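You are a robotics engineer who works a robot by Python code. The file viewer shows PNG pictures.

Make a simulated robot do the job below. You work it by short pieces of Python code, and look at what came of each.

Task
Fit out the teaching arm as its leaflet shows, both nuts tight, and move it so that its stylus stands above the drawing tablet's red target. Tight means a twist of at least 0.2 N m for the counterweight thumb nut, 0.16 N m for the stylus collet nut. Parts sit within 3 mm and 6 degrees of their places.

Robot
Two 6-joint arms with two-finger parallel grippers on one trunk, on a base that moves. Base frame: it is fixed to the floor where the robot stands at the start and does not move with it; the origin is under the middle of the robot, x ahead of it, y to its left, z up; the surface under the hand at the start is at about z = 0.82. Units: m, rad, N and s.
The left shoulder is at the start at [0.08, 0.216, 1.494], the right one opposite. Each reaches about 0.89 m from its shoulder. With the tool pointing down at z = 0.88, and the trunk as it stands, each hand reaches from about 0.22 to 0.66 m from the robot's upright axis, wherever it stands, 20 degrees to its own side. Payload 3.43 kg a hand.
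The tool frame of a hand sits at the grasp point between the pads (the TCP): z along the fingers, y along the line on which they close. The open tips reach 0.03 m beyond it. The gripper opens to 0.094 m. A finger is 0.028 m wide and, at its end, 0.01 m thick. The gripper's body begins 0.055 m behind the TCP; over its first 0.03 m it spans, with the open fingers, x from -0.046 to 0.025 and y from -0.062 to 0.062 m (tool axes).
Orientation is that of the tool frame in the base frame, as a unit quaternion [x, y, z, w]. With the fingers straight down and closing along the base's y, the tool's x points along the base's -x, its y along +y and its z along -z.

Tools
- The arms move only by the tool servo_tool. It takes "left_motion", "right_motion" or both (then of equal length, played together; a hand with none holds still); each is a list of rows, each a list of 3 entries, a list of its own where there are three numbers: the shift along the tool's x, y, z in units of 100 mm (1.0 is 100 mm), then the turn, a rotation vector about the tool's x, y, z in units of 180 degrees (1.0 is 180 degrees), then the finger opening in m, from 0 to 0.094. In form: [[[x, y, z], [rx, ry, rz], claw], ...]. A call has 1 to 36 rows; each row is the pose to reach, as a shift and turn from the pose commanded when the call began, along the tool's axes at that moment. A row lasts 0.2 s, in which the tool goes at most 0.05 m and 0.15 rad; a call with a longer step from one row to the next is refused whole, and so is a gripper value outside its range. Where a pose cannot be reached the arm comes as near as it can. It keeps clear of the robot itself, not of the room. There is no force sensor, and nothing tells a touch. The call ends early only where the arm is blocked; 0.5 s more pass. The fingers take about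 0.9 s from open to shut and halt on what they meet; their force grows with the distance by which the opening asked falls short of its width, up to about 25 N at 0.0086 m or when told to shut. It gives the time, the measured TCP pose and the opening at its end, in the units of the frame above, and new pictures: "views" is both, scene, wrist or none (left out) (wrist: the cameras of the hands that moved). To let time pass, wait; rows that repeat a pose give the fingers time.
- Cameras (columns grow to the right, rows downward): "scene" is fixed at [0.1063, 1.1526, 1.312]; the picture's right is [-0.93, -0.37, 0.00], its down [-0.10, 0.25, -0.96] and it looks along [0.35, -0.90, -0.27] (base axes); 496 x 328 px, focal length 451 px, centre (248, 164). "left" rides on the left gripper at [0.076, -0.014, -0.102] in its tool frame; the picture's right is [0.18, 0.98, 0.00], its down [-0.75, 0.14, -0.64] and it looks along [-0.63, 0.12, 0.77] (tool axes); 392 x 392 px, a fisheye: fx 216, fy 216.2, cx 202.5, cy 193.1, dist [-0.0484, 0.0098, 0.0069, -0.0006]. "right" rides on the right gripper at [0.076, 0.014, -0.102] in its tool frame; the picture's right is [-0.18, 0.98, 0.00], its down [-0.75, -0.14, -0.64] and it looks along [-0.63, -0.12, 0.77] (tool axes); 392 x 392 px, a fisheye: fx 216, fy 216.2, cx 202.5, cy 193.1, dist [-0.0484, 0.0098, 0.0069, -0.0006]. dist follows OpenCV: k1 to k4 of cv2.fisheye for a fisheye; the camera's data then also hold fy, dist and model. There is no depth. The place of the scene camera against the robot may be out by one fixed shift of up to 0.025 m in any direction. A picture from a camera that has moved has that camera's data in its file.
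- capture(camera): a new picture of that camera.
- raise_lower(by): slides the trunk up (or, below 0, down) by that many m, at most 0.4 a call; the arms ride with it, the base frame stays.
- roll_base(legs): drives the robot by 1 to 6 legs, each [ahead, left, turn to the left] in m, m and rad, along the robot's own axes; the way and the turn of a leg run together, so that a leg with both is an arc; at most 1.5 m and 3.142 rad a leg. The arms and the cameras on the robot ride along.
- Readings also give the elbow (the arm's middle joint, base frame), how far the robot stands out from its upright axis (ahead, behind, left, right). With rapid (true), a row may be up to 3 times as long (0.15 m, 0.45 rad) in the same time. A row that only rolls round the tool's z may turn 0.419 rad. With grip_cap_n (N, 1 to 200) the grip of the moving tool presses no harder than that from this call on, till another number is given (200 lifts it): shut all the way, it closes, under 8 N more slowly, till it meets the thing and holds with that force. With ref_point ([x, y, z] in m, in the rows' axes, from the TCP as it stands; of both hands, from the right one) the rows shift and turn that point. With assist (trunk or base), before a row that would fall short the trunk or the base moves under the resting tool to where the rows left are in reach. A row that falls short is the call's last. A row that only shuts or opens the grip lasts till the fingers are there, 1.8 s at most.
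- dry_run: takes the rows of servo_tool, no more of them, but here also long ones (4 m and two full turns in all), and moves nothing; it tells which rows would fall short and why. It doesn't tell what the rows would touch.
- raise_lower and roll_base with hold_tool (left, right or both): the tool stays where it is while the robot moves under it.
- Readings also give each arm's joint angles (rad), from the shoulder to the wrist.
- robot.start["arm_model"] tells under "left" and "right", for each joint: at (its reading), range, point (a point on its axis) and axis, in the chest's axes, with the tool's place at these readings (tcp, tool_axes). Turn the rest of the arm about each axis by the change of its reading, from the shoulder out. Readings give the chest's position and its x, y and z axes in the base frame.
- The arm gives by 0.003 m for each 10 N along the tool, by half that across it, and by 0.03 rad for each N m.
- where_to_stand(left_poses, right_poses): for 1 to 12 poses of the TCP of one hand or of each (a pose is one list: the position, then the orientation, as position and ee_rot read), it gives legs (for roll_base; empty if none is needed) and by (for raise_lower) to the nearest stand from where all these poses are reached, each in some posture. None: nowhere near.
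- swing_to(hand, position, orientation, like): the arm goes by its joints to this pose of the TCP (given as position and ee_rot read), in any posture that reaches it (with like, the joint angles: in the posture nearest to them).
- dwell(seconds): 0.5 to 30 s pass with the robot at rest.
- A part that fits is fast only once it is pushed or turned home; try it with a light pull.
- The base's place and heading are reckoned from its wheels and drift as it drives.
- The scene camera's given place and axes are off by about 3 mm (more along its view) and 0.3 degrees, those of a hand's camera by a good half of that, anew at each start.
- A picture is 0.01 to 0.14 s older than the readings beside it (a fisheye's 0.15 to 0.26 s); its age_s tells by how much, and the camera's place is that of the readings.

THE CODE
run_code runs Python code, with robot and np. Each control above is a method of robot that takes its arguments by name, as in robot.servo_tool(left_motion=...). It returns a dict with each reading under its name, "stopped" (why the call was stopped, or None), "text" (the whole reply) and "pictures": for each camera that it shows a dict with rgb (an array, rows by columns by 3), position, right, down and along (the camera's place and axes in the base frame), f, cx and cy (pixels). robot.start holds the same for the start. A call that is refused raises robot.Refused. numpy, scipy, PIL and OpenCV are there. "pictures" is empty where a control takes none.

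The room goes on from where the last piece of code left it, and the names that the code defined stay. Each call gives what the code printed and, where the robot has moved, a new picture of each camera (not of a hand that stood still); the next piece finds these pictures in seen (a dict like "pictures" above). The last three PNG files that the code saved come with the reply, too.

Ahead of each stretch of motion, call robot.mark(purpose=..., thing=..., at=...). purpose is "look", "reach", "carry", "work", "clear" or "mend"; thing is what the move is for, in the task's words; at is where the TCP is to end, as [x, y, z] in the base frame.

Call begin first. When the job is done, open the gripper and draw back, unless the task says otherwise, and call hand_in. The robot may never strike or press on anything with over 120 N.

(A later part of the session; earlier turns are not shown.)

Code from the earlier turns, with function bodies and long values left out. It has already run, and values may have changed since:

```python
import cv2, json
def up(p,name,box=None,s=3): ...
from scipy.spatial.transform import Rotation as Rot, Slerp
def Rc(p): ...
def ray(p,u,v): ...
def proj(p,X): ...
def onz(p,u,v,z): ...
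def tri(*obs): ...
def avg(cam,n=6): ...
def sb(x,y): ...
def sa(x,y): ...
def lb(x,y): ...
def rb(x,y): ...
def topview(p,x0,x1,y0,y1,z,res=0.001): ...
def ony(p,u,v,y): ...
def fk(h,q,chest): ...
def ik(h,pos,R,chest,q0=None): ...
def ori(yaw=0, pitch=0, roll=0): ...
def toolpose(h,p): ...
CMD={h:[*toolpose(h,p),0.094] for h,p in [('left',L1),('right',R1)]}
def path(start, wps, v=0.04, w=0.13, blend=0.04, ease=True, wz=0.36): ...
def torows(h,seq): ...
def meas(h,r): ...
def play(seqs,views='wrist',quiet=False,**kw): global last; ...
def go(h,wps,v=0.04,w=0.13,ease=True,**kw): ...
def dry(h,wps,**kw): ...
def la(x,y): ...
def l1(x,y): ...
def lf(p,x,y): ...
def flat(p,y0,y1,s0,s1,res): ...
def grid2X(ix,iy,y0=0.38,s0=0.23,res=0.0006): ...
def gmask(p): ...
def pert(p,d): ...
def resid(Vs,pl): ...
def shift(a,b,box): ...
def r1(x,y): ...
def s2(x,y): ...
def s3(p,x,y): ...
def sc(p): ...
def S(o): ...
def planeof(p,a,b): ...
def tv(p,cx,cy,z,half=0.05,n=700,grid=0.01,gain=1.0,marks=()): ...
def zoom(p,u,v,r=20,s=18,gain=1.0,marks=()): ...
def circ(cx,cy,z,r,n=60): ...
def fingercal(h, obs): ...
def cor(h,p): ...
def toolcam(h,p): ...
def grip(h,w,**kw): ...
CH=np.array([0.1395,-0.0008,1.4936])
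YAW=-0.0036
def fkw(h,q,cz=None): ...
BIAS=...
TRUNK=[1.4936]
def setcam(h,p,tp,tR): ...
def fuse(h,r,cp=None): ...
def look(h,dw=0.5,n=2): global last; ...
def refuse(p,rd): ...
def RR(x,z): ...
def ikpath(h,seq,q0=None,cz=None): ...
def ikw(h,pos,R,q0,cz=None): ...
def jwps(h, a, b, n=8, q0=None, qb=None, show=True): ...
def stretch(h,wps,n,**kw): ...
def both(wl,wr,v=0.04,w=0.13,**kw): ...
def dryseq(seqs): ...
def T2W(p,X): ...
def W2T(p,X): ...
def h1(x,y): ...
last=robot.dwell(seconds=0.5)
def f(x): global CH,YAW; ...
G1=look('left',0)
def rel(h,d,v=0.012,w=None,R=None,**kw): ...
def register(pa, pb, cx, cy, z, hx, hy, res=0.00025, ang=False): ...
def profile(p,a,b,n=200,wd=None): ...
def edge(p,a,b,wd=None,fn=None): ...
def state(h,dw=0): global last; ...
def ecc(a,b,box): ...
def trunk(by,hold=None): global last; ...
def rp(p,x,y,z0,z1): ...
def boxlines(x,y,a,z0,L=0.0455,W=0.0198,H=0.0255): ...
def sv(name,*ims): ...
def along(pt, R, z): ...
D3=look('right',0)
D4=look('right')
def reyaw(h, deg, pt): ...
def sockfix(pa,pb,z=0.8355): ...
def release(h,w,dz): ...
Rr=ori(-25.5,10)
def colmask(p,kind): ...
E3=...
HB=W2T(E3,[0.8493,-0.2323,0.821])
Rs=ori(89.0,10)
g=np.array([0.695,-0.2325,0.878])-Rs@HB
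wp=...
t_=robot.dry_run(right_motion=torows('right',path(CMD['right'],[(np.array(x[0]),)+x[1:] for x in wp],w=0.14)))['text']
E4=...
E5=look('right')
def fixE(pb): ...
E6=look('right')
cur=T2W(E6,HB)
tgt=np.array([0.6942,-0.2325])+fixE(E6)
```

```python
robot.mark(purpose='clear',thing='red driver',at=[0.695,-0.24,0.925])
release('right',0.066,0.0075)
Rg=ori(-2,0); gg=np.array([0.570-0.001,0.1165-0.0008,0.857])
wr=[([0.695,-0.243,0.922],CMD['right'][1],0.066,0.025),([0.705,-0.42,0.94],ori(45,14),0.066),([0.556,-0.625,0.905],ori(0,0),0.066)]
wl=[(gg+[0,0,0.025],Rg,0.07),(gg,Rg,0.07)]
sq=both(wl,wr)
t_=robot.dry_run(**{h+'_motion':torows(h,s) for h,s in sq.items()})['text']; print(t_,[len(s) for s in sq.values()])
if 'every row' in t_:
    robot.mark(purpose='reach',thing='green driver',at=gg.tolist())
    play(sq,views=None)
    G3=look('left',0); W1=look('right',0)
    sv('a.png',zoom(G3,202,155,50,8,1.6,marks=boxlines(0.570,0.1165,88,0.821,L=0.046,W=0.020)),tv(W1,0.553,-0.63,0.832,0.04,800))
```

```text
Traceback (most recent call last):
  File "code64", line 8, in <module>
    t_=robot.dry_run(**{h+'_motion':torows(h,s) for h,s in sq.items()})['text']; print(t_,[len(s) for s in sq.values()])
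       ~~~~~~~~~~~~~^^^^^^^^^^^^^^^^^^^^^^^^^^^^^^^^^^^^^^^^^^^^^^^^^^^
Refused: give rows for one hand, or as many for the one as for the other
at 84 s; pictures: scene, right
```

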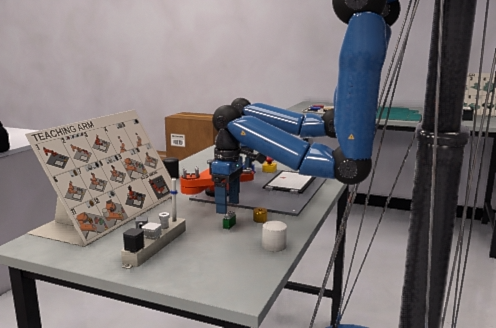

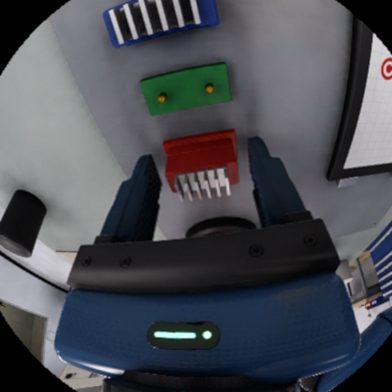

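```python
def ok(seqs):
    n=max(len(s) for s in seqs.values()); st=1 if n<=36 else 2
    t=robot.dry_run(**{h+'_motion':torows(h,(list(s)+[s[-1]]*(n-len(s)))[::-st][::-1]) for h,s in seqs.items()})['text']
    if 'every row' not in t: print(n,t)
    return 'every row' in t
def mk(h,wps,v=0.04,w=0.135): return path(CMD[h],[(np.array(x[0],float),)+tuple(x[1:]) for x in wps],v,w)
sr=mk('right',wr); sl=mk('left',[(gg+[0,0,0.025],Rg,0.07,0.01),(gg,Rg,0.07,0.008)])
sl=[tuple(CMD['left'])]*(len(sr)-len(sl))+sl; sq={'left':sl,'right':sr}
if ok(sq):
    robot.mark(purpose='reach',thing='green driver',at=gg.tolist())
    play(sq,views=None)
    G3=look('left',0); W1=look('right',0)
    sv('a.png',zoom(G3,202,155,50,8,1.6,marks=boxlines(0.570,0.1165,88,0.821,L=0.046,W=0.020)),tv(W1,0.553,-0.63,0.832,0.04,800))
```

```text
left t 87.7 cmd [0.569  0.1157 0.857 ] err cam mm [ 1.   0.5 -0.5] err read [ 1.   0.5 -0.5] rot deg [-0.   -0.11  0.28] w 0.0696 q [0.033, -0.143, 0.0, 1.96, 0.002, -1.815, -0.061] chest z 1.3855
right t 87.7 cmd [ 0.556 -0.625  0.905] err cam mm [ 2.4 -1.4 -1.4] err read [ 2.4 -1.4 -1.4] rot deg [ 0.11 -0.34  0.  ] w 0.0656 q [0.801, 0.201, 0.0, 1.712, 0.005, -1.911, -0.805] chest z 1.3855
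left look tcp [0.5699 0.1157 0.8573] err [0.9 0.  0.3] spread [[0.1, 0.5, -0.8], [0.4, -0.5, 0.2], [-0.5, 0.0, 0.6]] rot [-0.08 -0.05  0.18] w 0.0696 t 87.7
right look tcp [ 0.5581 -0.6266  0.9045] err [ 2.1 -1.6 -0.5] spread [[0.3, 0.2, -0.9], [-0.4, -0.7, 0.3], [0.1, 0.5, 0.5]] rot [ 0.09 -0.27  0.07] w 0.0656 t 87.7
at 88 s; pictures: scene, right, left, a.png
```

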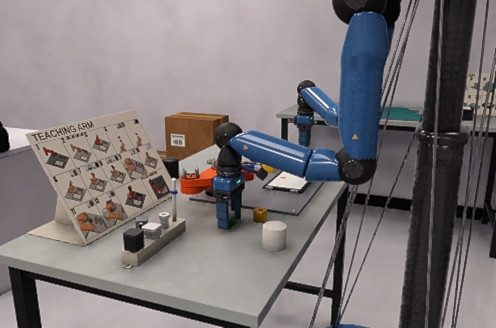

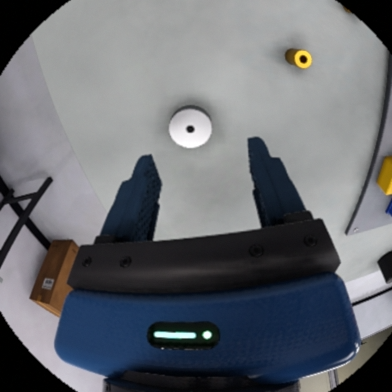

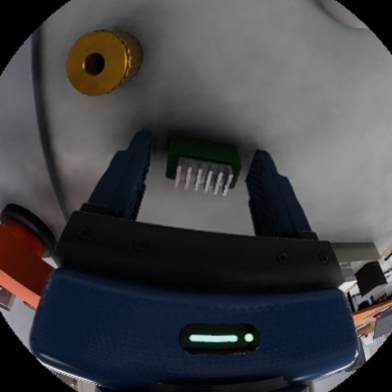

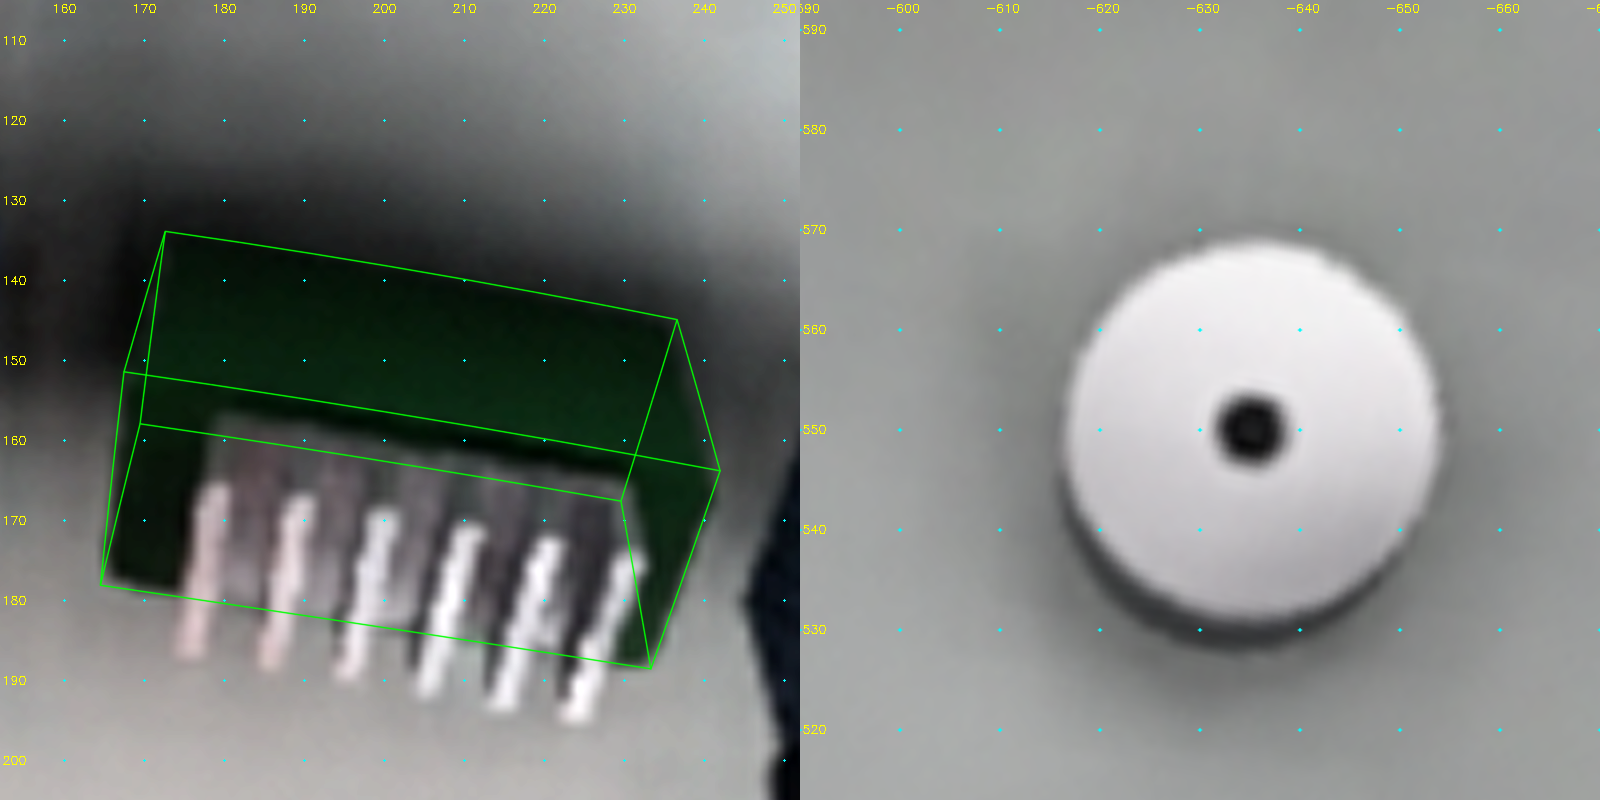

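```python
grip('left',0.0); G4=look('left',0)
HB=W2T(G4,[0.570,0.1165,0.821]); print(HB*1e3); HB[1]=0
sv('a.png',zoom(G4,202,155,50,8,1.6,marks=boxlines(*T2W(G4,HB)[:2],88.2,0.821,L=0.046,W=0.020)))
Rs=ori(89.0,0); g=np.array([0.6945,-0.2825,0.882])-Rs@HB
wp=[([0.566,0.1157,0.895],ori(-2,2),0.0,0.025),([0.508,0.05,0.925],ori(-8,14),0.0),([0.50,-0.06,0.925],ori(0,14,-4),0.0),([0.575,-0.215,0.93],ori(55,0,-10),0.0),([0.66,-0.275,0.925],ori(85,0,-2),0.0),(g,Rs,0.0,0.02)]
sl=mk('left',wp); print(len(sl),ok({'left':sl})); ikpath('left',[(Rot.from_euler('z',-YAW).apply(p-CH)+CH,R,w) for p,R,w in sl[::3]])
```

```text
left width 0.0456 t 89.5
left look tcp [0.57   0.1153 0.8572] err [ 1.  -0.4  0.2] spread [[-0.4, 0.4, -0.0], [0.7, -0.4, 0.2], [-0.3, 0.0, -0.2]] rot [-0.01  0.02  0.24] w 0.0456 t 89.5
[2.43850823e-02 1.15953520e+00 3.62316331e+01]
21 True
[0.567 0.117 0.866] [ 3.400e-02 -1.530e-01  0.000e+00  1.993e+00  1.000e-03 -1.833e+00
 -6.900e-02] 0.0 [0.25  0.107 1.022]
[0.522 0.067 0.917] [-0.163 -0.353  0.     2.311 -0.007 -1.767  0.049] 0.0 [0.179 0.122 1.033]
[ 0.502 -0.045  0.925] [-0.647 -0.307  0.     2.294 -0.095 -1.753  0.605] 0.0 [0.209 0.152 1.029]
[ 0.528 -0.117  0.927] [-0.765 -0.098  0.     2.122 -0.093 -1.827  1.09 ] 0.0 [0.269 0.106 1.022]
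[ 0.56  -0.181  0.929] [-0.809  0.096  0.     1.915 -0.058 -1.838  1.548] 0.0 [0.318 0.055 1.029]
[ 0.608 -0.236  0.928] [-0.807  0.319  0.     1.614 -0.04  -1.818  1.954] 0.0 [ 0.371 -0.     1.053]
[ 0.671 -0.275  0.923] [-0.765  0.589  0.     1.169 -0.016 -1.739  2.264] 0.0 [ 0.436 -0.054  1.105]
at 90 s; pictures: scene, left, a.png
```

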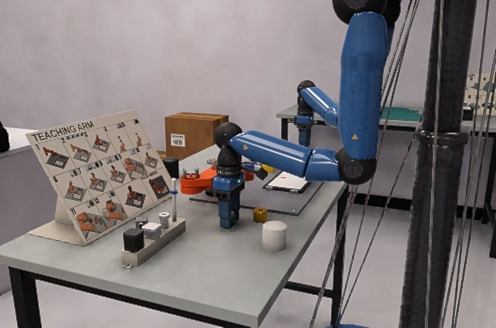

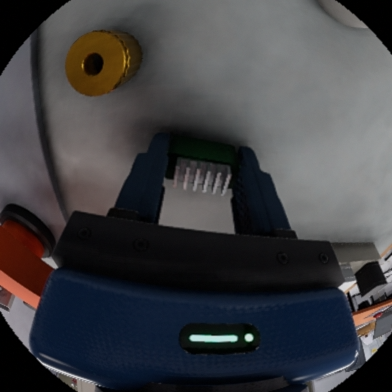

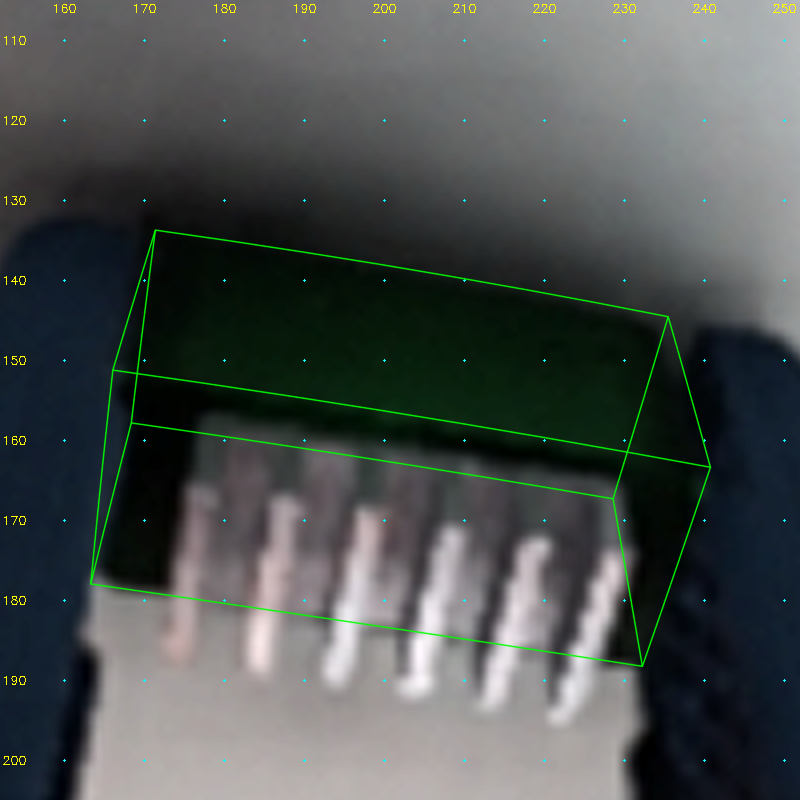

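```python
robot.mark(purpose='carry',thing='green driver',at=[0.6945,-0.2825,0.873])
play({'left':sl},views=None)
G5=look('left'); print(ecc(G4,G5,(178,155,230,182)),T2W(G5,HB))
sv('a.png',tv(G5,0.6945,-0.2825,0.8355,0.04,grid=0.005),zoom(G5,202,155,50,7,1.3,marks=boxlines(*T2W(G5,HB)[:2],89.2+90,T2W(G5,HB)[2],L=0.046,W=0.020)))
```

```text
left t 94.2 cmd [ 0.6945 -0.2825  0.9182] err cam mm [3.5 1.8 3.6] err read [3.5 1.8 3.6] rot deg [ 0.16 -0.33  0.03] w 0.0456 q [-0.733, 0.689, 0.0, 0.99, -0.007, -1.677, 2.288] chest z 1.3855
left look tcp [ 0.6977 -0.2811  0.9208] err [3.2 1.4 2.6] spread [[-0.2, 0.5, -0.1], [-0.0, -0.5, -0.2], [0.3, 0.0, 0.4]] rot [ 0.24 -0.3  -0.15] w 0.0456 t 94.7
[1.1  0.05] [ 0.69791656 -0.2809382   0.88458768]
at 95 s; pictures: scene, left, a.png
```

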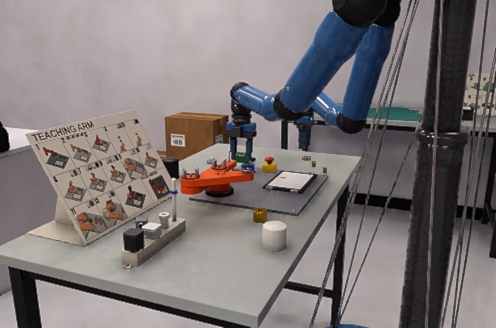

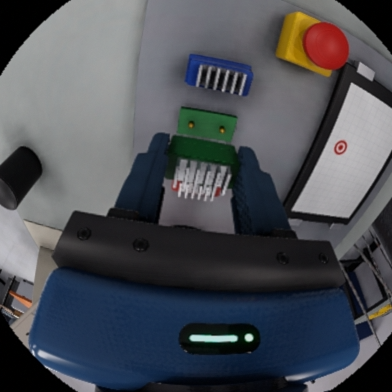

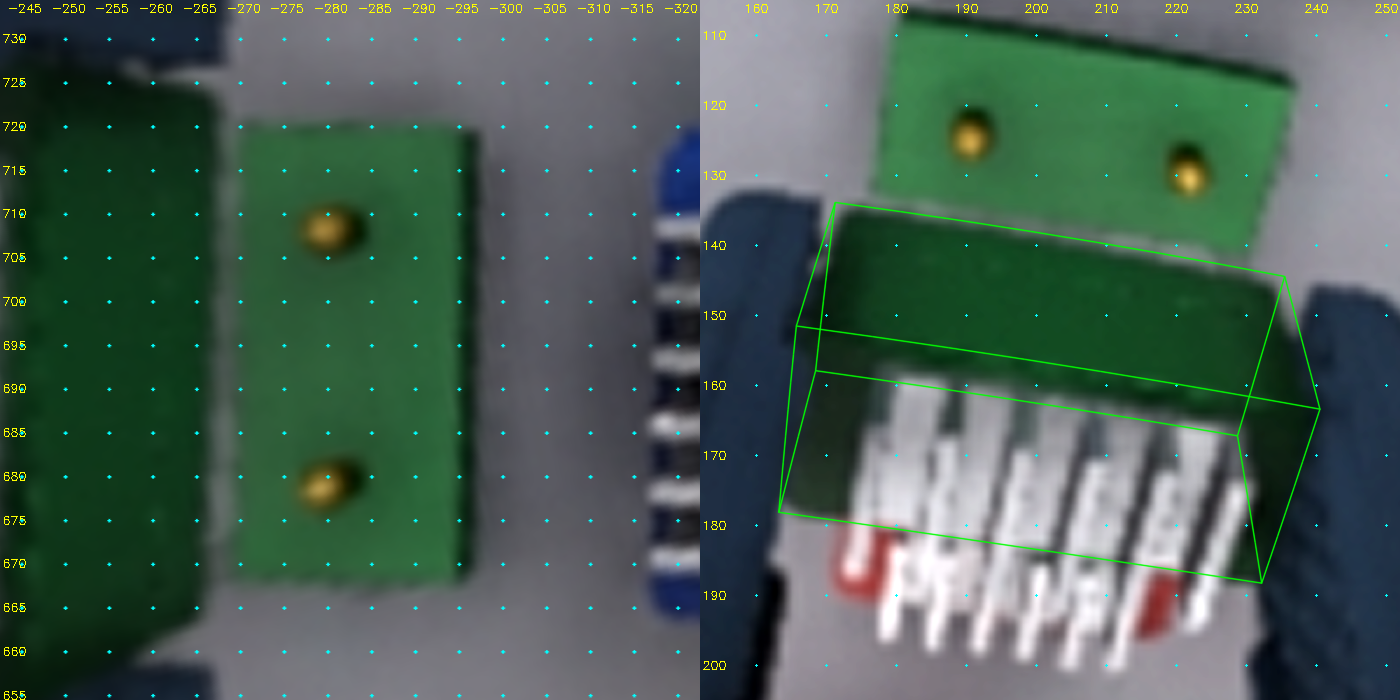

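```python
HB[0]=-0.0003
cur=T2W(G5,HB); d=np.array([0.694,-0.2823,0.8465])-cur+np.array([0.001,0.0003,0.001]); print(d)
rel('left',d,v=0.016)
G6=look('left'); cur=T2W(G6,HB)
def fixG(pb):
    a=[register(G5,pb,0.694,-0.295,0.8355,0.032,0.005),register(G5,pb,0.549,-0.294,0.8395,0.012,0.012)]; print(a); return a[0][0]*1e-3
tgt=np.array([0.694,-0.2823])+fixG(G6); print(cur,tgt,(tgt-cur[:2])*1e3)
sv('a.png',tv(G6,0.6945,-0.2825,0.8355,0.04,grid=0.005))
```

```text
[-0.00292305 -0.00138612 -0.03708907]
left look tcp [ 0.695  -0.2835  0.883 ] err [3.4 0.4 1.9] spread [[-0.8, 1.0, 0.3], [-0.8, -0.3, -0.1], [1.6, -0.7, -0.2]] rot [ 0.22 -0.28 -0.13] w 0.0456 t 96.5
[(array([ 0.34, -0.08]), 0.916), (array([ 0.34, -0.07]), 0.994)]
[ 0.69514736 -0.28307187  0.84677402] [ 0.69434 -0.28238] [-0.80736208  0.69186623]
at 97 s; pictures: scene, left, a.png
```

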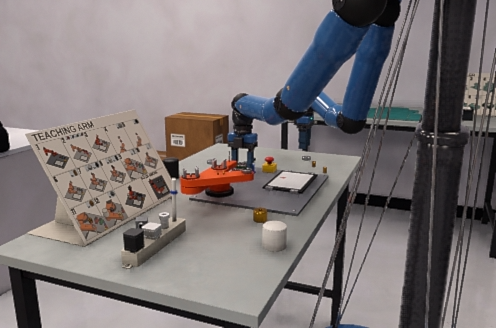

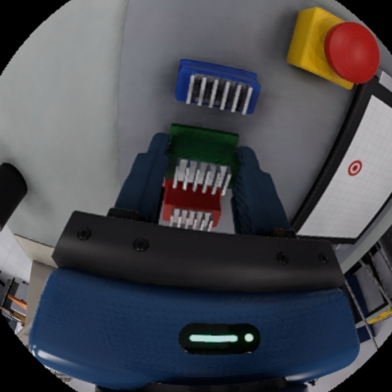

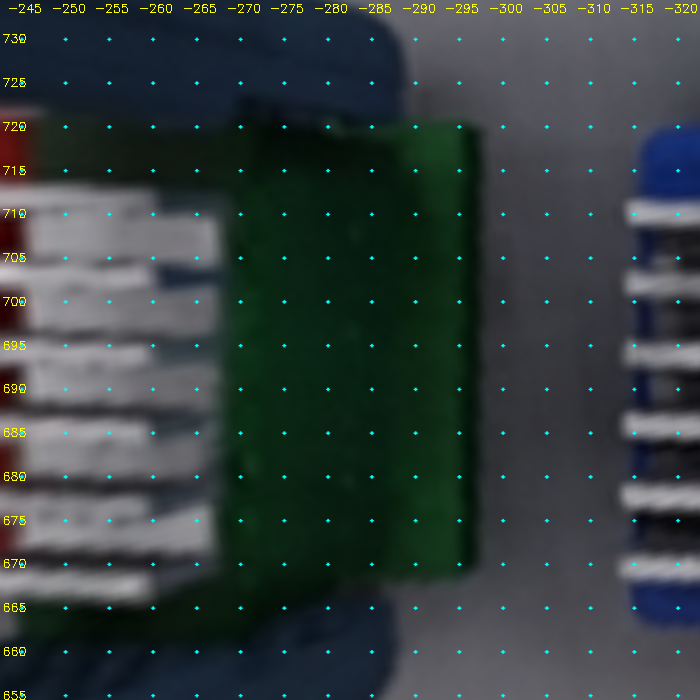

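```python
robot.mark(purpose='work',thing='green driver',at=[0.694,-0.2825,0.873])
p,R,_=CMD['left']
go('left',[(p+[-0.0008,0.0006,-0.002],R,0.0,0.003),(p+[-0.0008,0.0006,-0.0175],R,0.0,0.004)],views=None,quiet=True)
G7=look('left'); cur=T2W(G7,HB); tgt=np.array([0.694,-0.2823])+fixG(G7); print(cur,tgt,(tgt-cur[:2])*1e3,ecc(G6,G7,(178,155,230,182)))
sv('a.png',zoom(G7,202,155,50,8,1.8))
```

```text
left look tcp [ 0.6952 -0.284   0.8737] err [ 4.4 -0.7 10.1] spread [[-0.3, 1.2, -0.0], [0.3, -0.6, -0.8], [-0.0, -0.6, 0.8]] rot [-0.05 -0.08  0.02] w 0.0456 t 98.6
[(array([ 0.92, -0.9 ]), 0.798), (array([ 0.98, -0.72]), 0.996)]
[ 0.69523977 -0.28373138  0.8374872 ] [ 0.69492 -0.2832 ] [-0.31976758  0.53137593] [-0.08 -0.1 ]
at 99 s; pictures: scene, left, a.png
```

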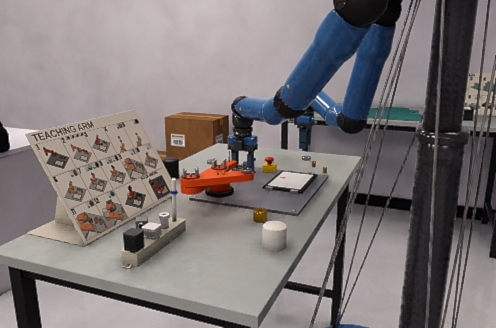

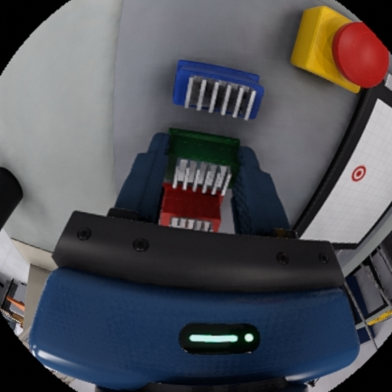

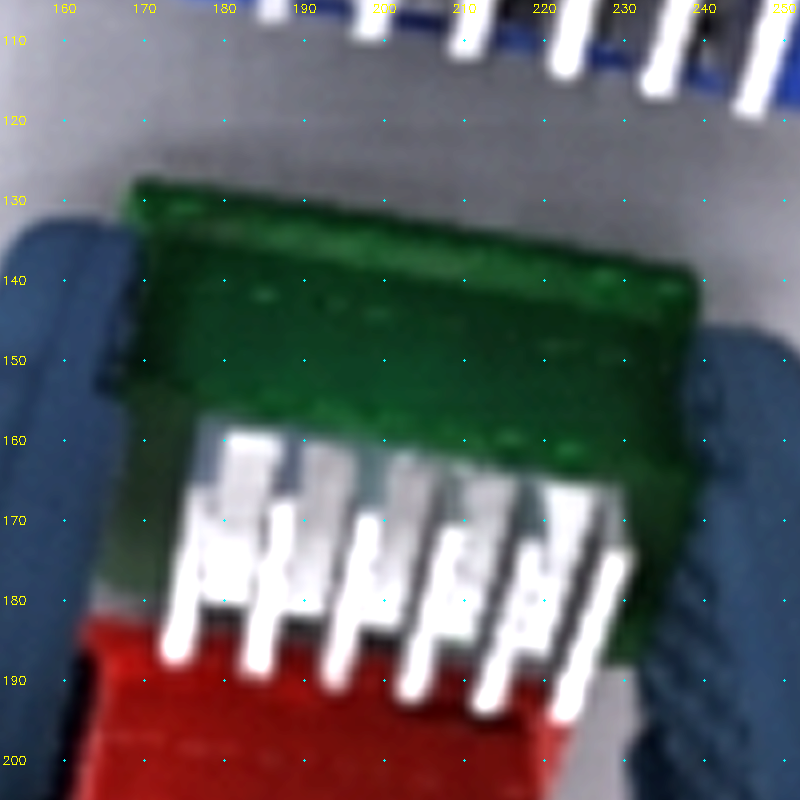

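```python
robot.mark(purpose='clear',thing='green driver',at=[0.52,-0.10,0.925])
p,R,_=CMD['left']; play({'left':[(p+[0.001,0,0.008],R,0.0),(p+[0.001,0,0.008],R,0.066)]},views=None,quiet=True)
CMD['left'][0]=CMD['left'][0]+[0.001,0,0.0005]
Rd=ori(-10,15); gd=along([0.891+0.004,-0.4355-0.0007,0.8265],Rd,0.855); print(gd)
sl=mk('left',[([0.69,-0.28,0.922],ori(89,0),0.066,0.025),([0.60,-0.23,0.93],ori(55,0,-10),0.066),([0.515,-0.10,0.915],ori(-10,5),0.066)])
sr=mk('right',[([0.72,-0.56,0.915],ori(-5,8),0.066),(gd+[-0.006,0.001,0.04],Rd,0.066,0.03)])
sr=[tuple(CMD['right'])]*max(0,len(sl)-len(sr))+sr; sq={'left':sl,'right':sr}; print(len(sl),len(sr))
if ok(sq):
    robot.mark(purpose='reach',thing='counterweight disc',at=gd.tolist())
    play(sq,views=None)
    W2=look('right'); A1=look('left',0)
    sv('a.png',tv(W2,0.891,-0.4355,0.832,0.035),tv(D3,0.891,-0.4355,0.832,0.035))
```

```text
[ 0.88747946 -0.43487393  0.855     ]
17 17
left t 103.3 cmd [ 0.515 -0.1    0.915] err cam mm [0.6 1.7 0.9] err read [0.6 1.7 0.9] rot deg [-0.26 -0.04  0.11] w 0.0656 q [-0.716, -0.098, 0.0, 2.096, -0.044, -1.92, 0.529] chest z 1.3861
right t 103.3 cmd [ 0.8815 -0.4339  0.895 ] err cam mm [ 3.6  1.3 -1.5] err read [ 3.6  1.3 -1.5] rot deg [0.01 0.24 0.39] w 0.0656 q [0.171, 0.681, 0.0, 0.895, 0.002, -1.316, -0.005] chest z 1.3861
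right look tcp [ 0.8837 -0.4337  0.8938] err [ 2.2  0.2 -1.2] spread [[1.2, 1.1, -0.3], [-0.4, -1.0, 0.9], [-0.8, -0.1, -0.6]] rot [0.1  0.12 0.28] w 0.0656 t 103.8
left look tcp [ 0.5158 -0.0985  0.9154] err [0.8 1.5 0.4] spread [[-0.2, 0.1, 0.4], [0.1, -0.9, -1.1], [0.2, 0.9, 0.8]] rot [-0.3   0.03  0.16] w 0.0656 t 103.8
at 104 s; pictures: scene, right, left, a.png
```

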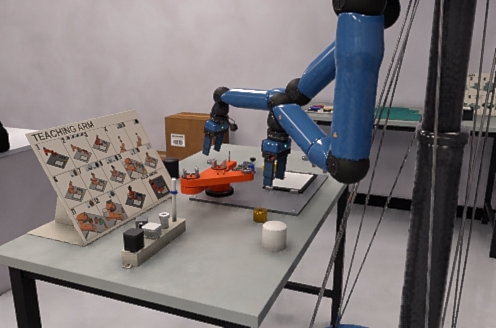

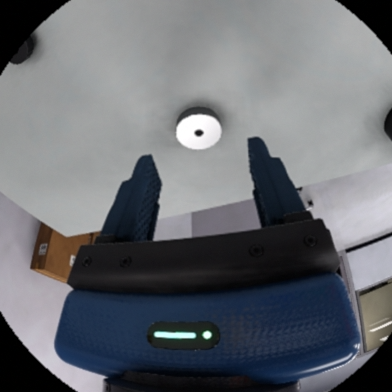

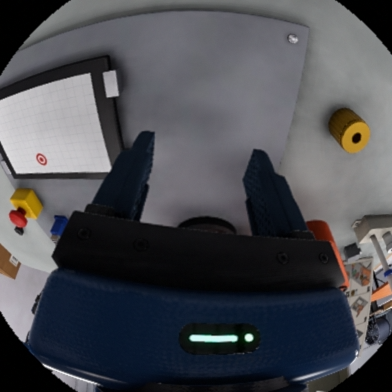

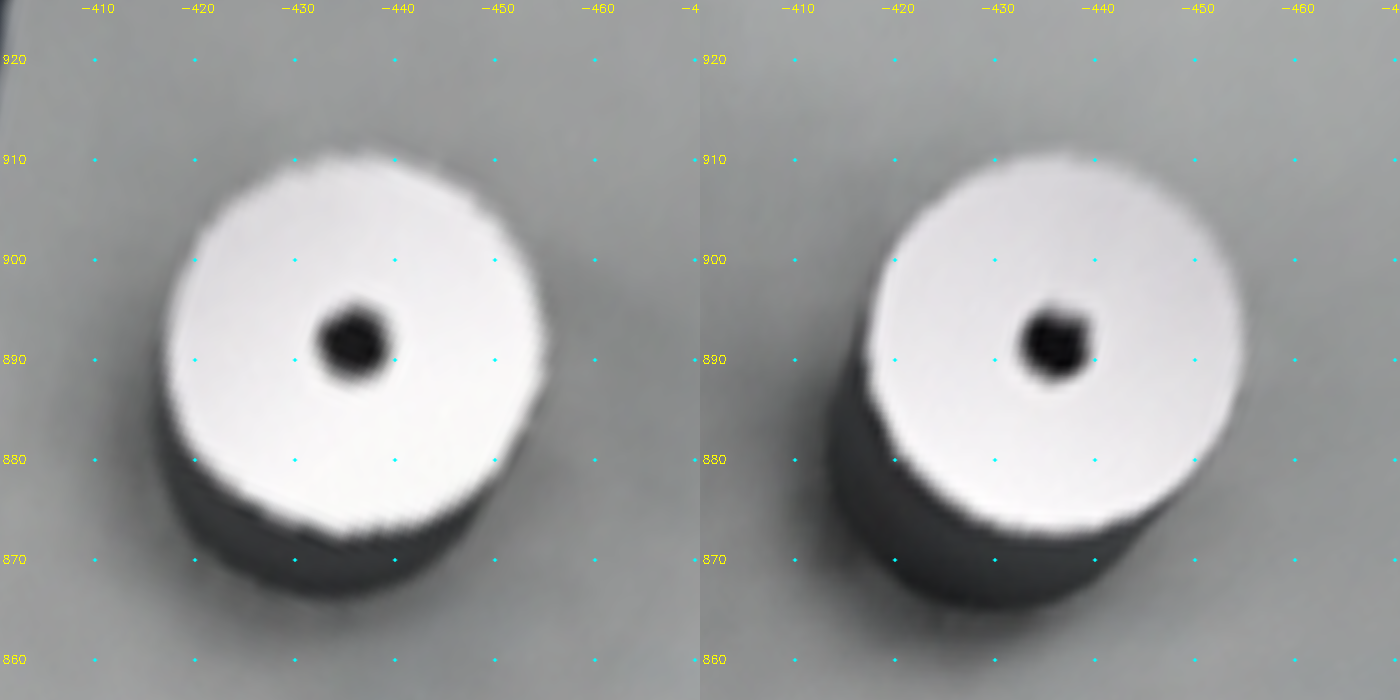

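```python
gd=along([0.8917+0.004,-0.4359-0.0007,0.8265],Rd,0.856)-np.array([0.002,0.0002,-0.0003])
go('right',[(gd,Rd,0.066,0.014)],views=None,quiet=True)
W3=look('right',0)
def darkspot(p,X,r=0.006,res=0.0002,bright=False):
    xs=X[0]+np.arange(-r,r+res/2,res); ys=X[1]+np.arange(-r,r+res/2,res); G_=np.stack(np.broadcast_arrays(xs[:,None],ys[None,:],X[2]),-1)
    uv=proj(p,G_).astype(np.float32); v=cv2.remap(p['rgb'].astype(np.float32),uv[...,0],uv[...,1],cv2.INTER_CUBIC).mean(-1)
    if bright: v=-v
    ins=np.hypot(G_[...,0]-X[0],G_[...,1]-X[1])<r
    th=(np.percentile(v[ins],3)+np.percentile(v[ins],85))/2; m=(v<th)&ins
    return G_[m].mean(0),2*np.sqrt(m.sum()/np.pi)*res,np.ptp(v[ins])
c_,d_,k_=darkspot(W3,[0.8917,-0.4359,0.832],0.008); print(c_,d_,k_,W2T(W3,c_)*1e3)
if k_>80 and 0.006<d_<0.009:
    grip('right',0.0); W4=look('right',0); c_,d_,k_=darkspot(W4,[0.8917,-0.4359,0.832],0.008); print(c_,d_,W2T(W4,c_)*1e3)
```

```text
right look tcp [ 0.8884 -0.4353  0.8567] err [2.5 0.1 0.4] spread [[1.5, 0.1, -0.3], [-0.1, -0.3, 0.5], [-1.3, 0.2, -0.2]] rot [0.08 0.11 0.32] w 0.0656 t 105.2
[ 0.89088184 -0.43512998  0.832     ] 0.006822729494529118 240.35707 [ 4.0425021   0.5817635  24.51672458]
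right width 0.0346 t 106.2
right look tcp [ 0.8883 -0.436   0.857 ] err [ 2.4 -0.5  0.7] spread [[1.5, 0.5, -0.2], [-0.2, -1.0, 0.3], [-1.3, 0.5, -0.0]] rot [0.04 0.12 0.29] w 0.0346 t 106.2
[ 0.89184549 -0.43664528  0.832     ] 0.00697042473792622 [ 2.93636298 -0.09442557 25.11287564]
at 106 s; pictures: scene, right
```

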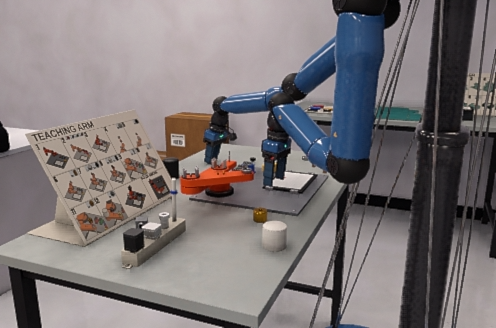

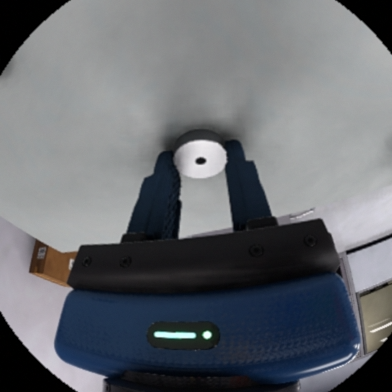

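```python
robot.mark(purpose='reach',thing='teaching arm',at=[0.57,-0.008,0.967])
trunk(0.098)
wp=[([0.57,-0.008,1.005],ori(-50,0),0.06)]
sl=mk('left',wp)
if ok({'left':sl}):
    play({'left':sl},views=None)
    A2=look('left'); W5=look('right',0); print(ecc(W4,W5,(185,150,218,170)))
    sv('a.png',tv(A2,0.57,-0.008,0.942,0.03),tv(G1,0.57,-0.008,0.942,0.03))
    sv('b.png',tv(A2,0.66,-0.03,0.935,0.17,800,grid=0.02),tv(G1,0.66,-0.03,0.935,0.17,800,grid=0.02))
```

```text
trunk 1.4836 [0.1888, -0.1076, 1.4805] [-0.815, 0.025] 108.0
left t 110.2 cmd [ 0.57  -0.008  1.005] err cam mm [ 1.6  0.1 -0.6] err read [ 1.6  0.1 -0.6] rot deg [ 0.05  0.1  -0.05] w 0.0609 q [-0.358, -0.049, 0.0, 2.028, -0.002, -1.981, -0.513] chest z 1.4805
left look tcp [ 0.5721 -0.0077  1.0057] err [2.1 0.3 0.7] spread [[-0.4, -0.3, -1.2], [0.2, -0.4, 1.2], [0.3, 0.8, -0.1]] rot [ 0.09  0.02 -0.03] w 0.0609 t 110.7
right look tcp [ 0.8875 -0.4355  0.9566] err [ 1.6 -0.1  2.3] spread [[0.3, 1.1, -1.0], [0.2, -1.3, 1.7], [-0.5, 0.2, -0.6]] rot [0.05 0.14 0.34] w 0.0346 t 110.7
[-0.01  0.05]
at 111 s; pictures: scene, right, left, a.png, b.png
```

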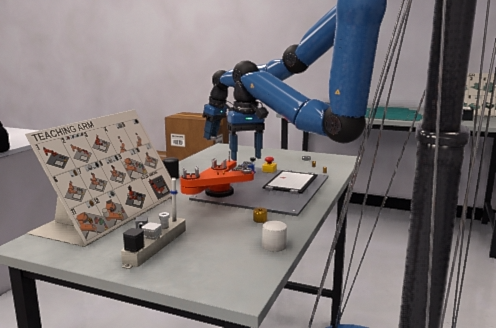

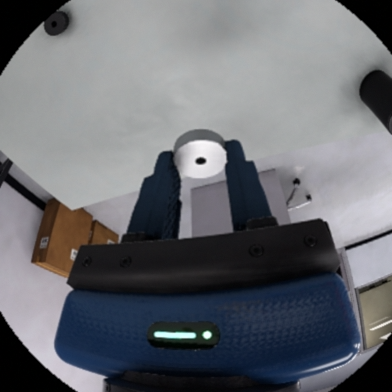

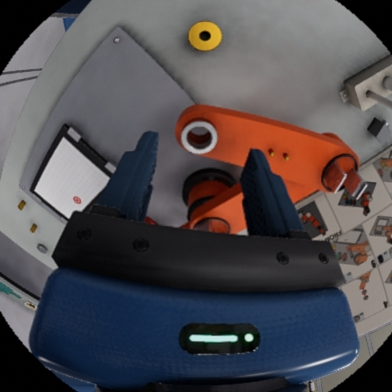

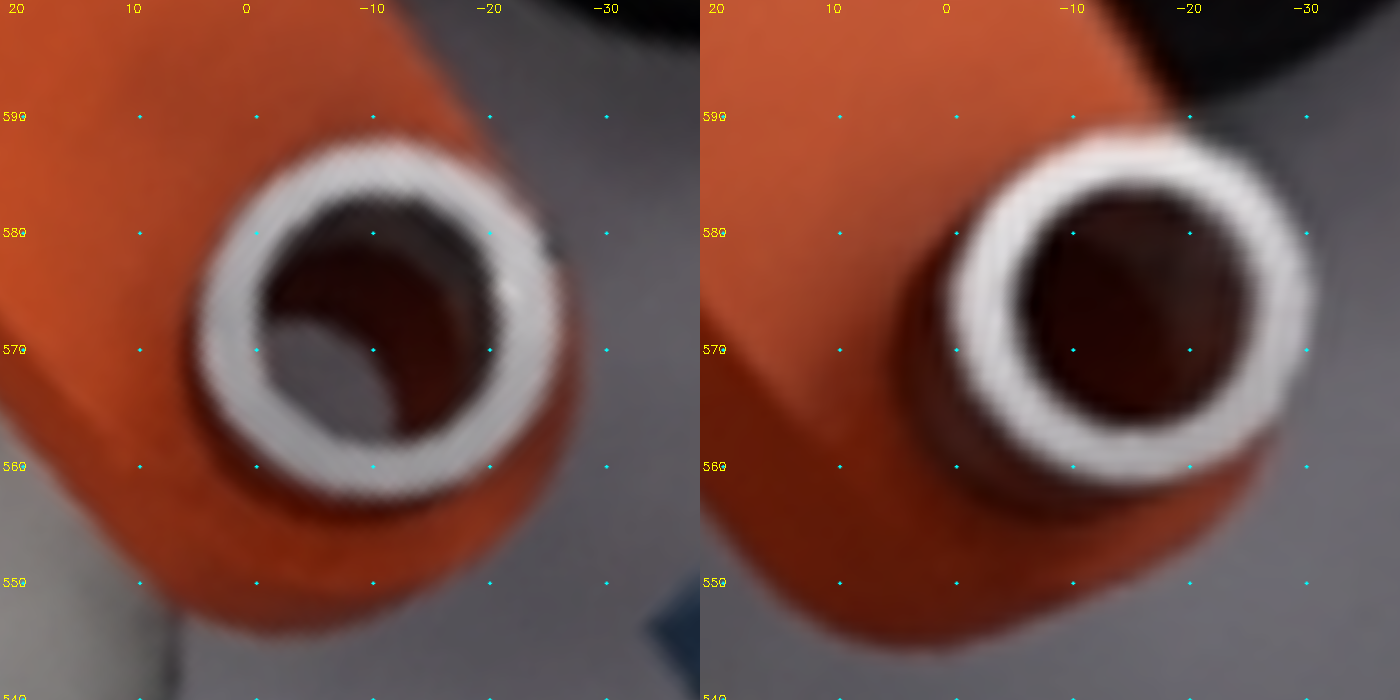

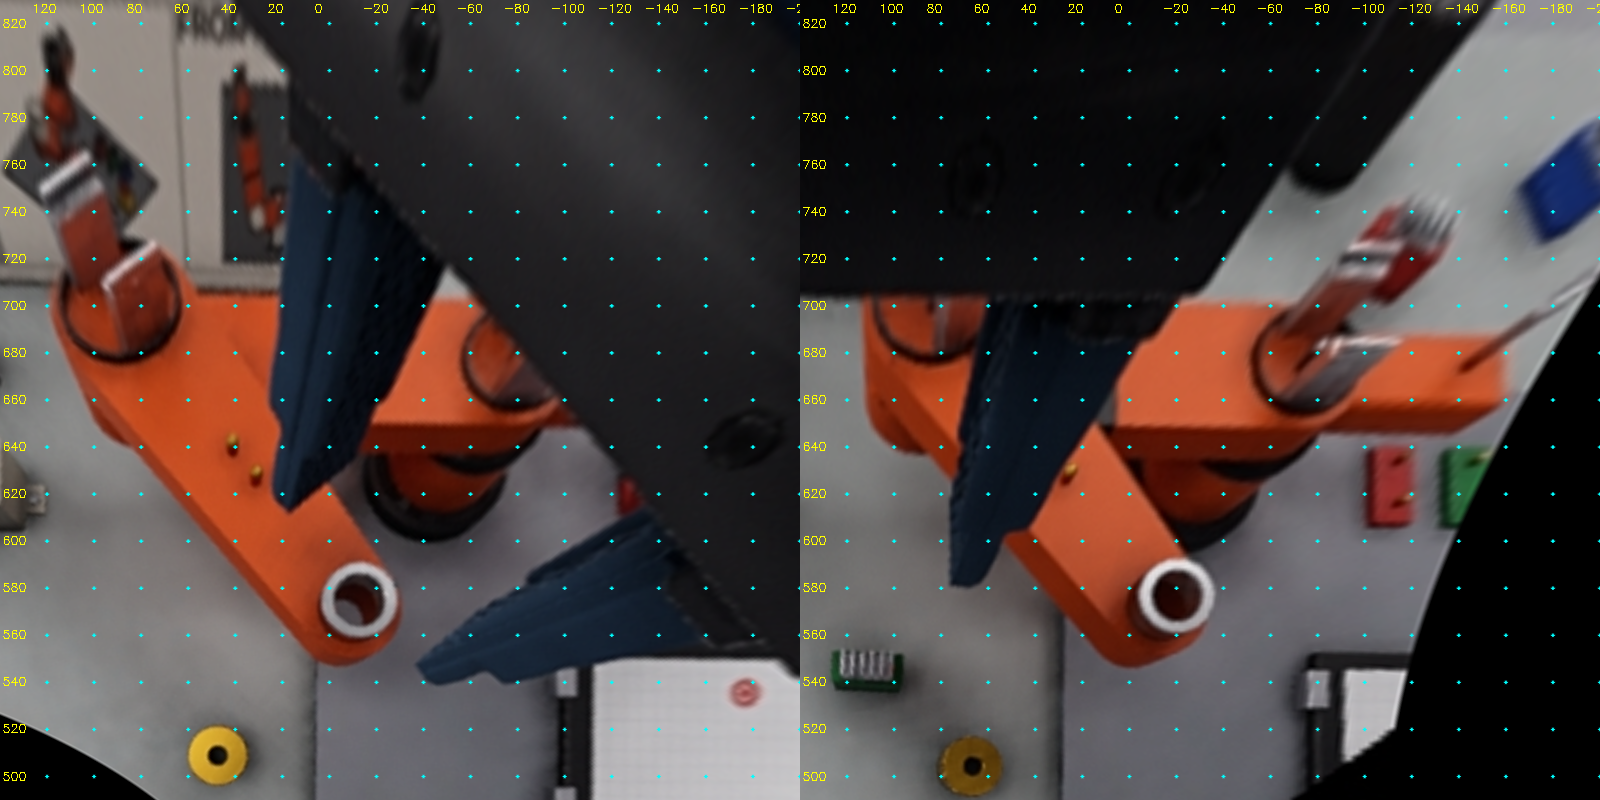

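```python
def fuse(h,r,cp=None):
    cz=r['chest position'][2]; cz=cz if abs(cz-TRUNK[0])>0.001 else (cz+TRUNK[0])/2
    rp_,rR=meas(h,r); fp,fR=fkw(h,r[h+'_joint angles'],cz)
    ps=[rp_,fp-BIAS[h]['fk']]; Rs_=[fR,fR,rR]
    if cp is not None: ps.append(cp[0]-BIAS[h]['cam']); Rs_+=[cp[1],cp[1]]
    return np.mean(ps,0),Rot.from_matrix(Rs_).mean().as_matrix(),np.array(ps)
go('left',[([0.5700,-0.0097,0.9675],ori(-50,0),0.06,0.012)],views=None,quiet=True)
A3=look('left')
sv('a.png',tv(A3,0.57,-0.008,0.944,0.03,grid=0.005),tv(A2,0.57,-0.008,0.944,0.03,grid=0.005))
for z in (0.932,0.936,0.94): print(z,register(A2,A3,0.701,0.087,z,0.02,0.02))
```

```text
left look tcp [ 0.571  -0.0084  0.9658] err [ 1.   1.3 -1.7] spread [[0.1, -0.1, 0.6], [0.2, -0.3, -1.0], [-0.3, 0.4, 0.4]] rot [ 0.14  0.09 -0.06] w 0.0609 t 112.4
0.932 (array([-0.28,  0.72]), 0.758)
0.936 (array([-1.38,  0.51]), 0.596)
0.94 (array([8.03, 4.29]), 0.638)
at 112 s; pictures: scene, left, a.png
```

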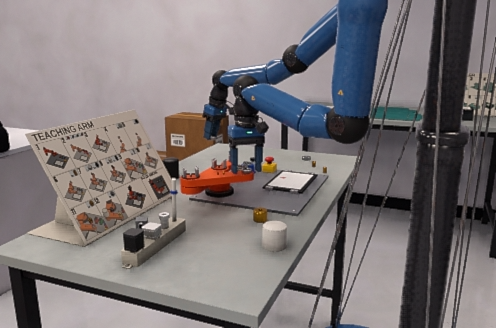

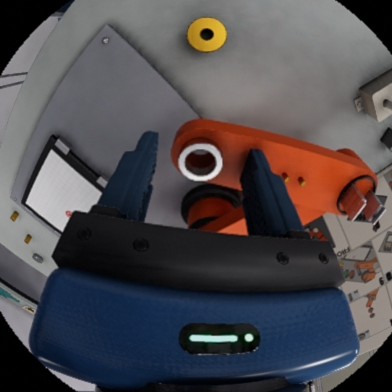

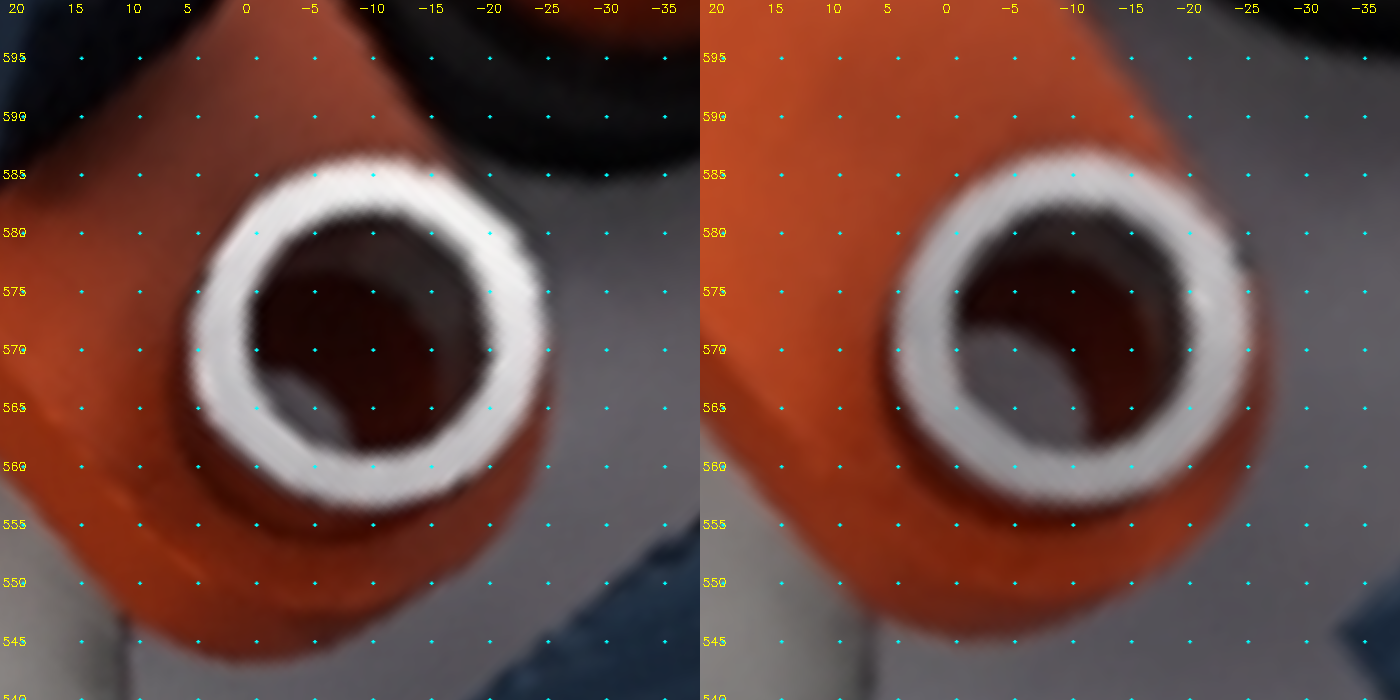

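```python
grip('left',0.0); A4=look('left',0)
SH=np.array([0.697,-0.094]); TGT=np.array([0.549,-0.2935]); L1_,L2_=0.181,0.16
def armang(T):
    v=np.array(T)-SH; d=np.linalg.norm(v); a=np.arctan2(v[1],v[0])%(2*np.pi)-np.arccos((L1_**2+d*d-L2_**2)/(2*L1_*d))
    E=SH+L1_*np.array([np.cos(a),np.sin(a)]); w=np.array(T)-E; return np.array([a,np.arctan2(w[1],w[0])%(2*np.pi)])
def tip(a): return SH+L1_*np.array([np.cos(a[0]),np.sin(a[0])])+L2_*np.array([np.cos(a[1]),np.sin(a[1])])
ring0=np.array([0.5719,-0.0098]); a0=armang(ring0); a1=armang(TGT); print(np.degrees(a0),np.degrees(a1))
HR=W2T(A4,[*ring0,0.943]); print(HR*1e3); HR[1]=0
p0=CMD['left'][0].copy(); ringc=(p0+CMD['left'][1]@HR)[:2]
def swingwp(t):
    a=a0+(a1-a0)*t; R=ori(-50+np.degrees(a[1]-a0[1]),0); c_=tip(a)+(ringc-ring0)
    return (np.r_[c_-(R@HR)[:2],p0[2]+0.0005],R,0.0,0.018)
robot.mark(purpose='work',thing='teaching arm',at=[0.549,-0.2935,0.967])
if last['left_width']>0.024:
    go('left',[swingwp(t)[:3]+(0.01,) for t in (0.035,0.07)],views=None); A5=look('left',0); print(ecc(A4,A5,(180,143,222,180)))
```

```text
left width 0.0292 t 113.4
left look tcp [ 0.5709 -0.0087  0.9656] err [ 0.9  1.  -1.9] spread [[0.2, 0.5, 0.1], [0.4, -0.7, -0.7], [-0.6, 0.2, 0.7]] rot [ 0.2   0.17 -0.07] w 0.0292 t 113.4
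[ 89.26961789 217.22222816] [193.41110415 280.10204605]
[-1.55743402  0.06877777 22.60164123]
left t 114.5 cmd [ 0.5547 -0.0204  0.968 ] err cam mm [ 2.7 -0.2 -2.3] err read [ 2.7 -0.2 -2.3] rot deg [ 0.11 -0.04  0.06] w 0.0292 q [-0.412, -0.099, 0.0, 1.958, -0.002, -1.857, -0.379] chest z 1.4816
left look tcp [ 0.5579 -0.0203  0.966 ] err [ 3.2  0.2 -2. ] spread [[-0.5, -0.3, -0.3], [-0.3, -0.5, 0.5], [0.8, 0.8, -0.2]] rot [ 0.06 -0.09  0.05] w 0.0292 t 114.5
[-0.05  0.12]
at 115 s; pictures: scene, left
```

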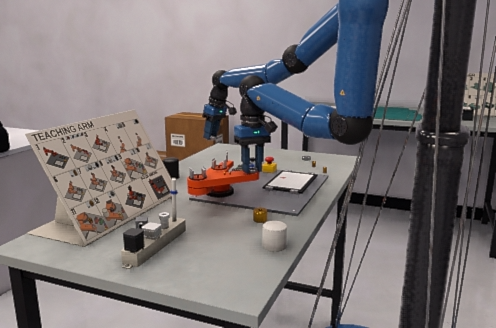

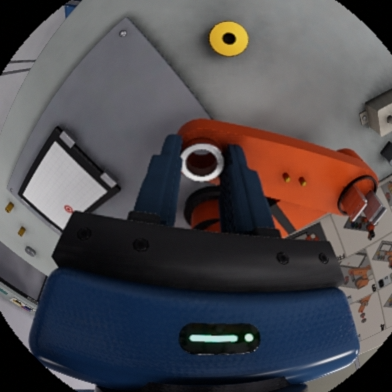

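```python
wp=[]
for t in np.linspace(0.07,1,14)[1:]:
    w_=swingwp(t); wp.append((w_[0]-[0,0,0.002*min(1,t*2)],)+w_[1:])
sl=mk('left',wp); print(len(sl))
if ok({'left':sl}):
    play({'left':sl},views=None); A6=look('left'); print(ecc(A4,A6,(180,143,222,180)),T2W(A6,HR))
    sv('a.png',tv(A6,0.549,-0.2935,0.8395,0.04),tv(G6,0.549,-0.2935,0.8395,0.04))
```

```text
19
19 left hand would fall short: row 19 (row 19: the arm would meet the other arm; short by 0.006 m and 0.017 rad; no clear posture reaches the last pose from here; it does with the base -0.1 m ahead and 0.0 to the left; it does with the tool turned by [-0.262, -0.052, 0.0] rad about the base axes; with assist the robot looks for a place from which the rows are in reach)
at 115 s; pictures: scene
```

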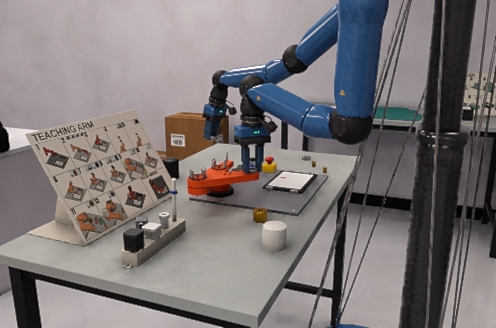

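```python
sr=stretch('right',[(np.array([0.85,-0.535,0.965]),Rd,0.0)],10); sq={'left':sl,'right':sr}
if ok(sq):
    play(sq,views=None); A6=look('left'); print(ecc(A4,A6,(180,143,222,180)),T2W(A6,HR))
    sv('a.png',tv(A6,0.549,-0.2935,0.8395,0.04),tv(G6,0.549,-0.2935,0.8395,0.04))
```

```text
left t 119.5 cmd [ 0.5466 -0.2949  0.966 ] err cam mm [3.  4.7 1.2] err read [3.  4.7 1.2] rot deg [ 0.25 -0.2  -0.14] w 0.0292 q [-0.956, 0.377, 0.0, 1.351, -0.007, -1.731, 1.182] chest z 1.4816
right t 119.5 cmd [ 0.85  -0.535  0.965] err cam mm [ 2.9 -1.5  0.7] err read [ 2.9 -1.5  0.7] rot deg [0.13 0.23 0.41] w 0.0346 q [0.361, 0.684, 0.0, 0.815, 0.054, -1.244, -0.206] chest z 1.4816
left look tcp [ 0.5489 -0.2908  0.9662] err [2.3 4.1 0.2] spread [[0.7, 0.5, 1.0], [-0.7, -0.2, -0.4], [-0.0, -0.3, -0.6]] rot [ 0.29 -0.18 -0.15] w 0.0292 t 120.0
[-0.09  1.78] [ 0.55044212 -0.29035752  0.94361435]
at 120 s; pictures: scene, right, left, a.png
```

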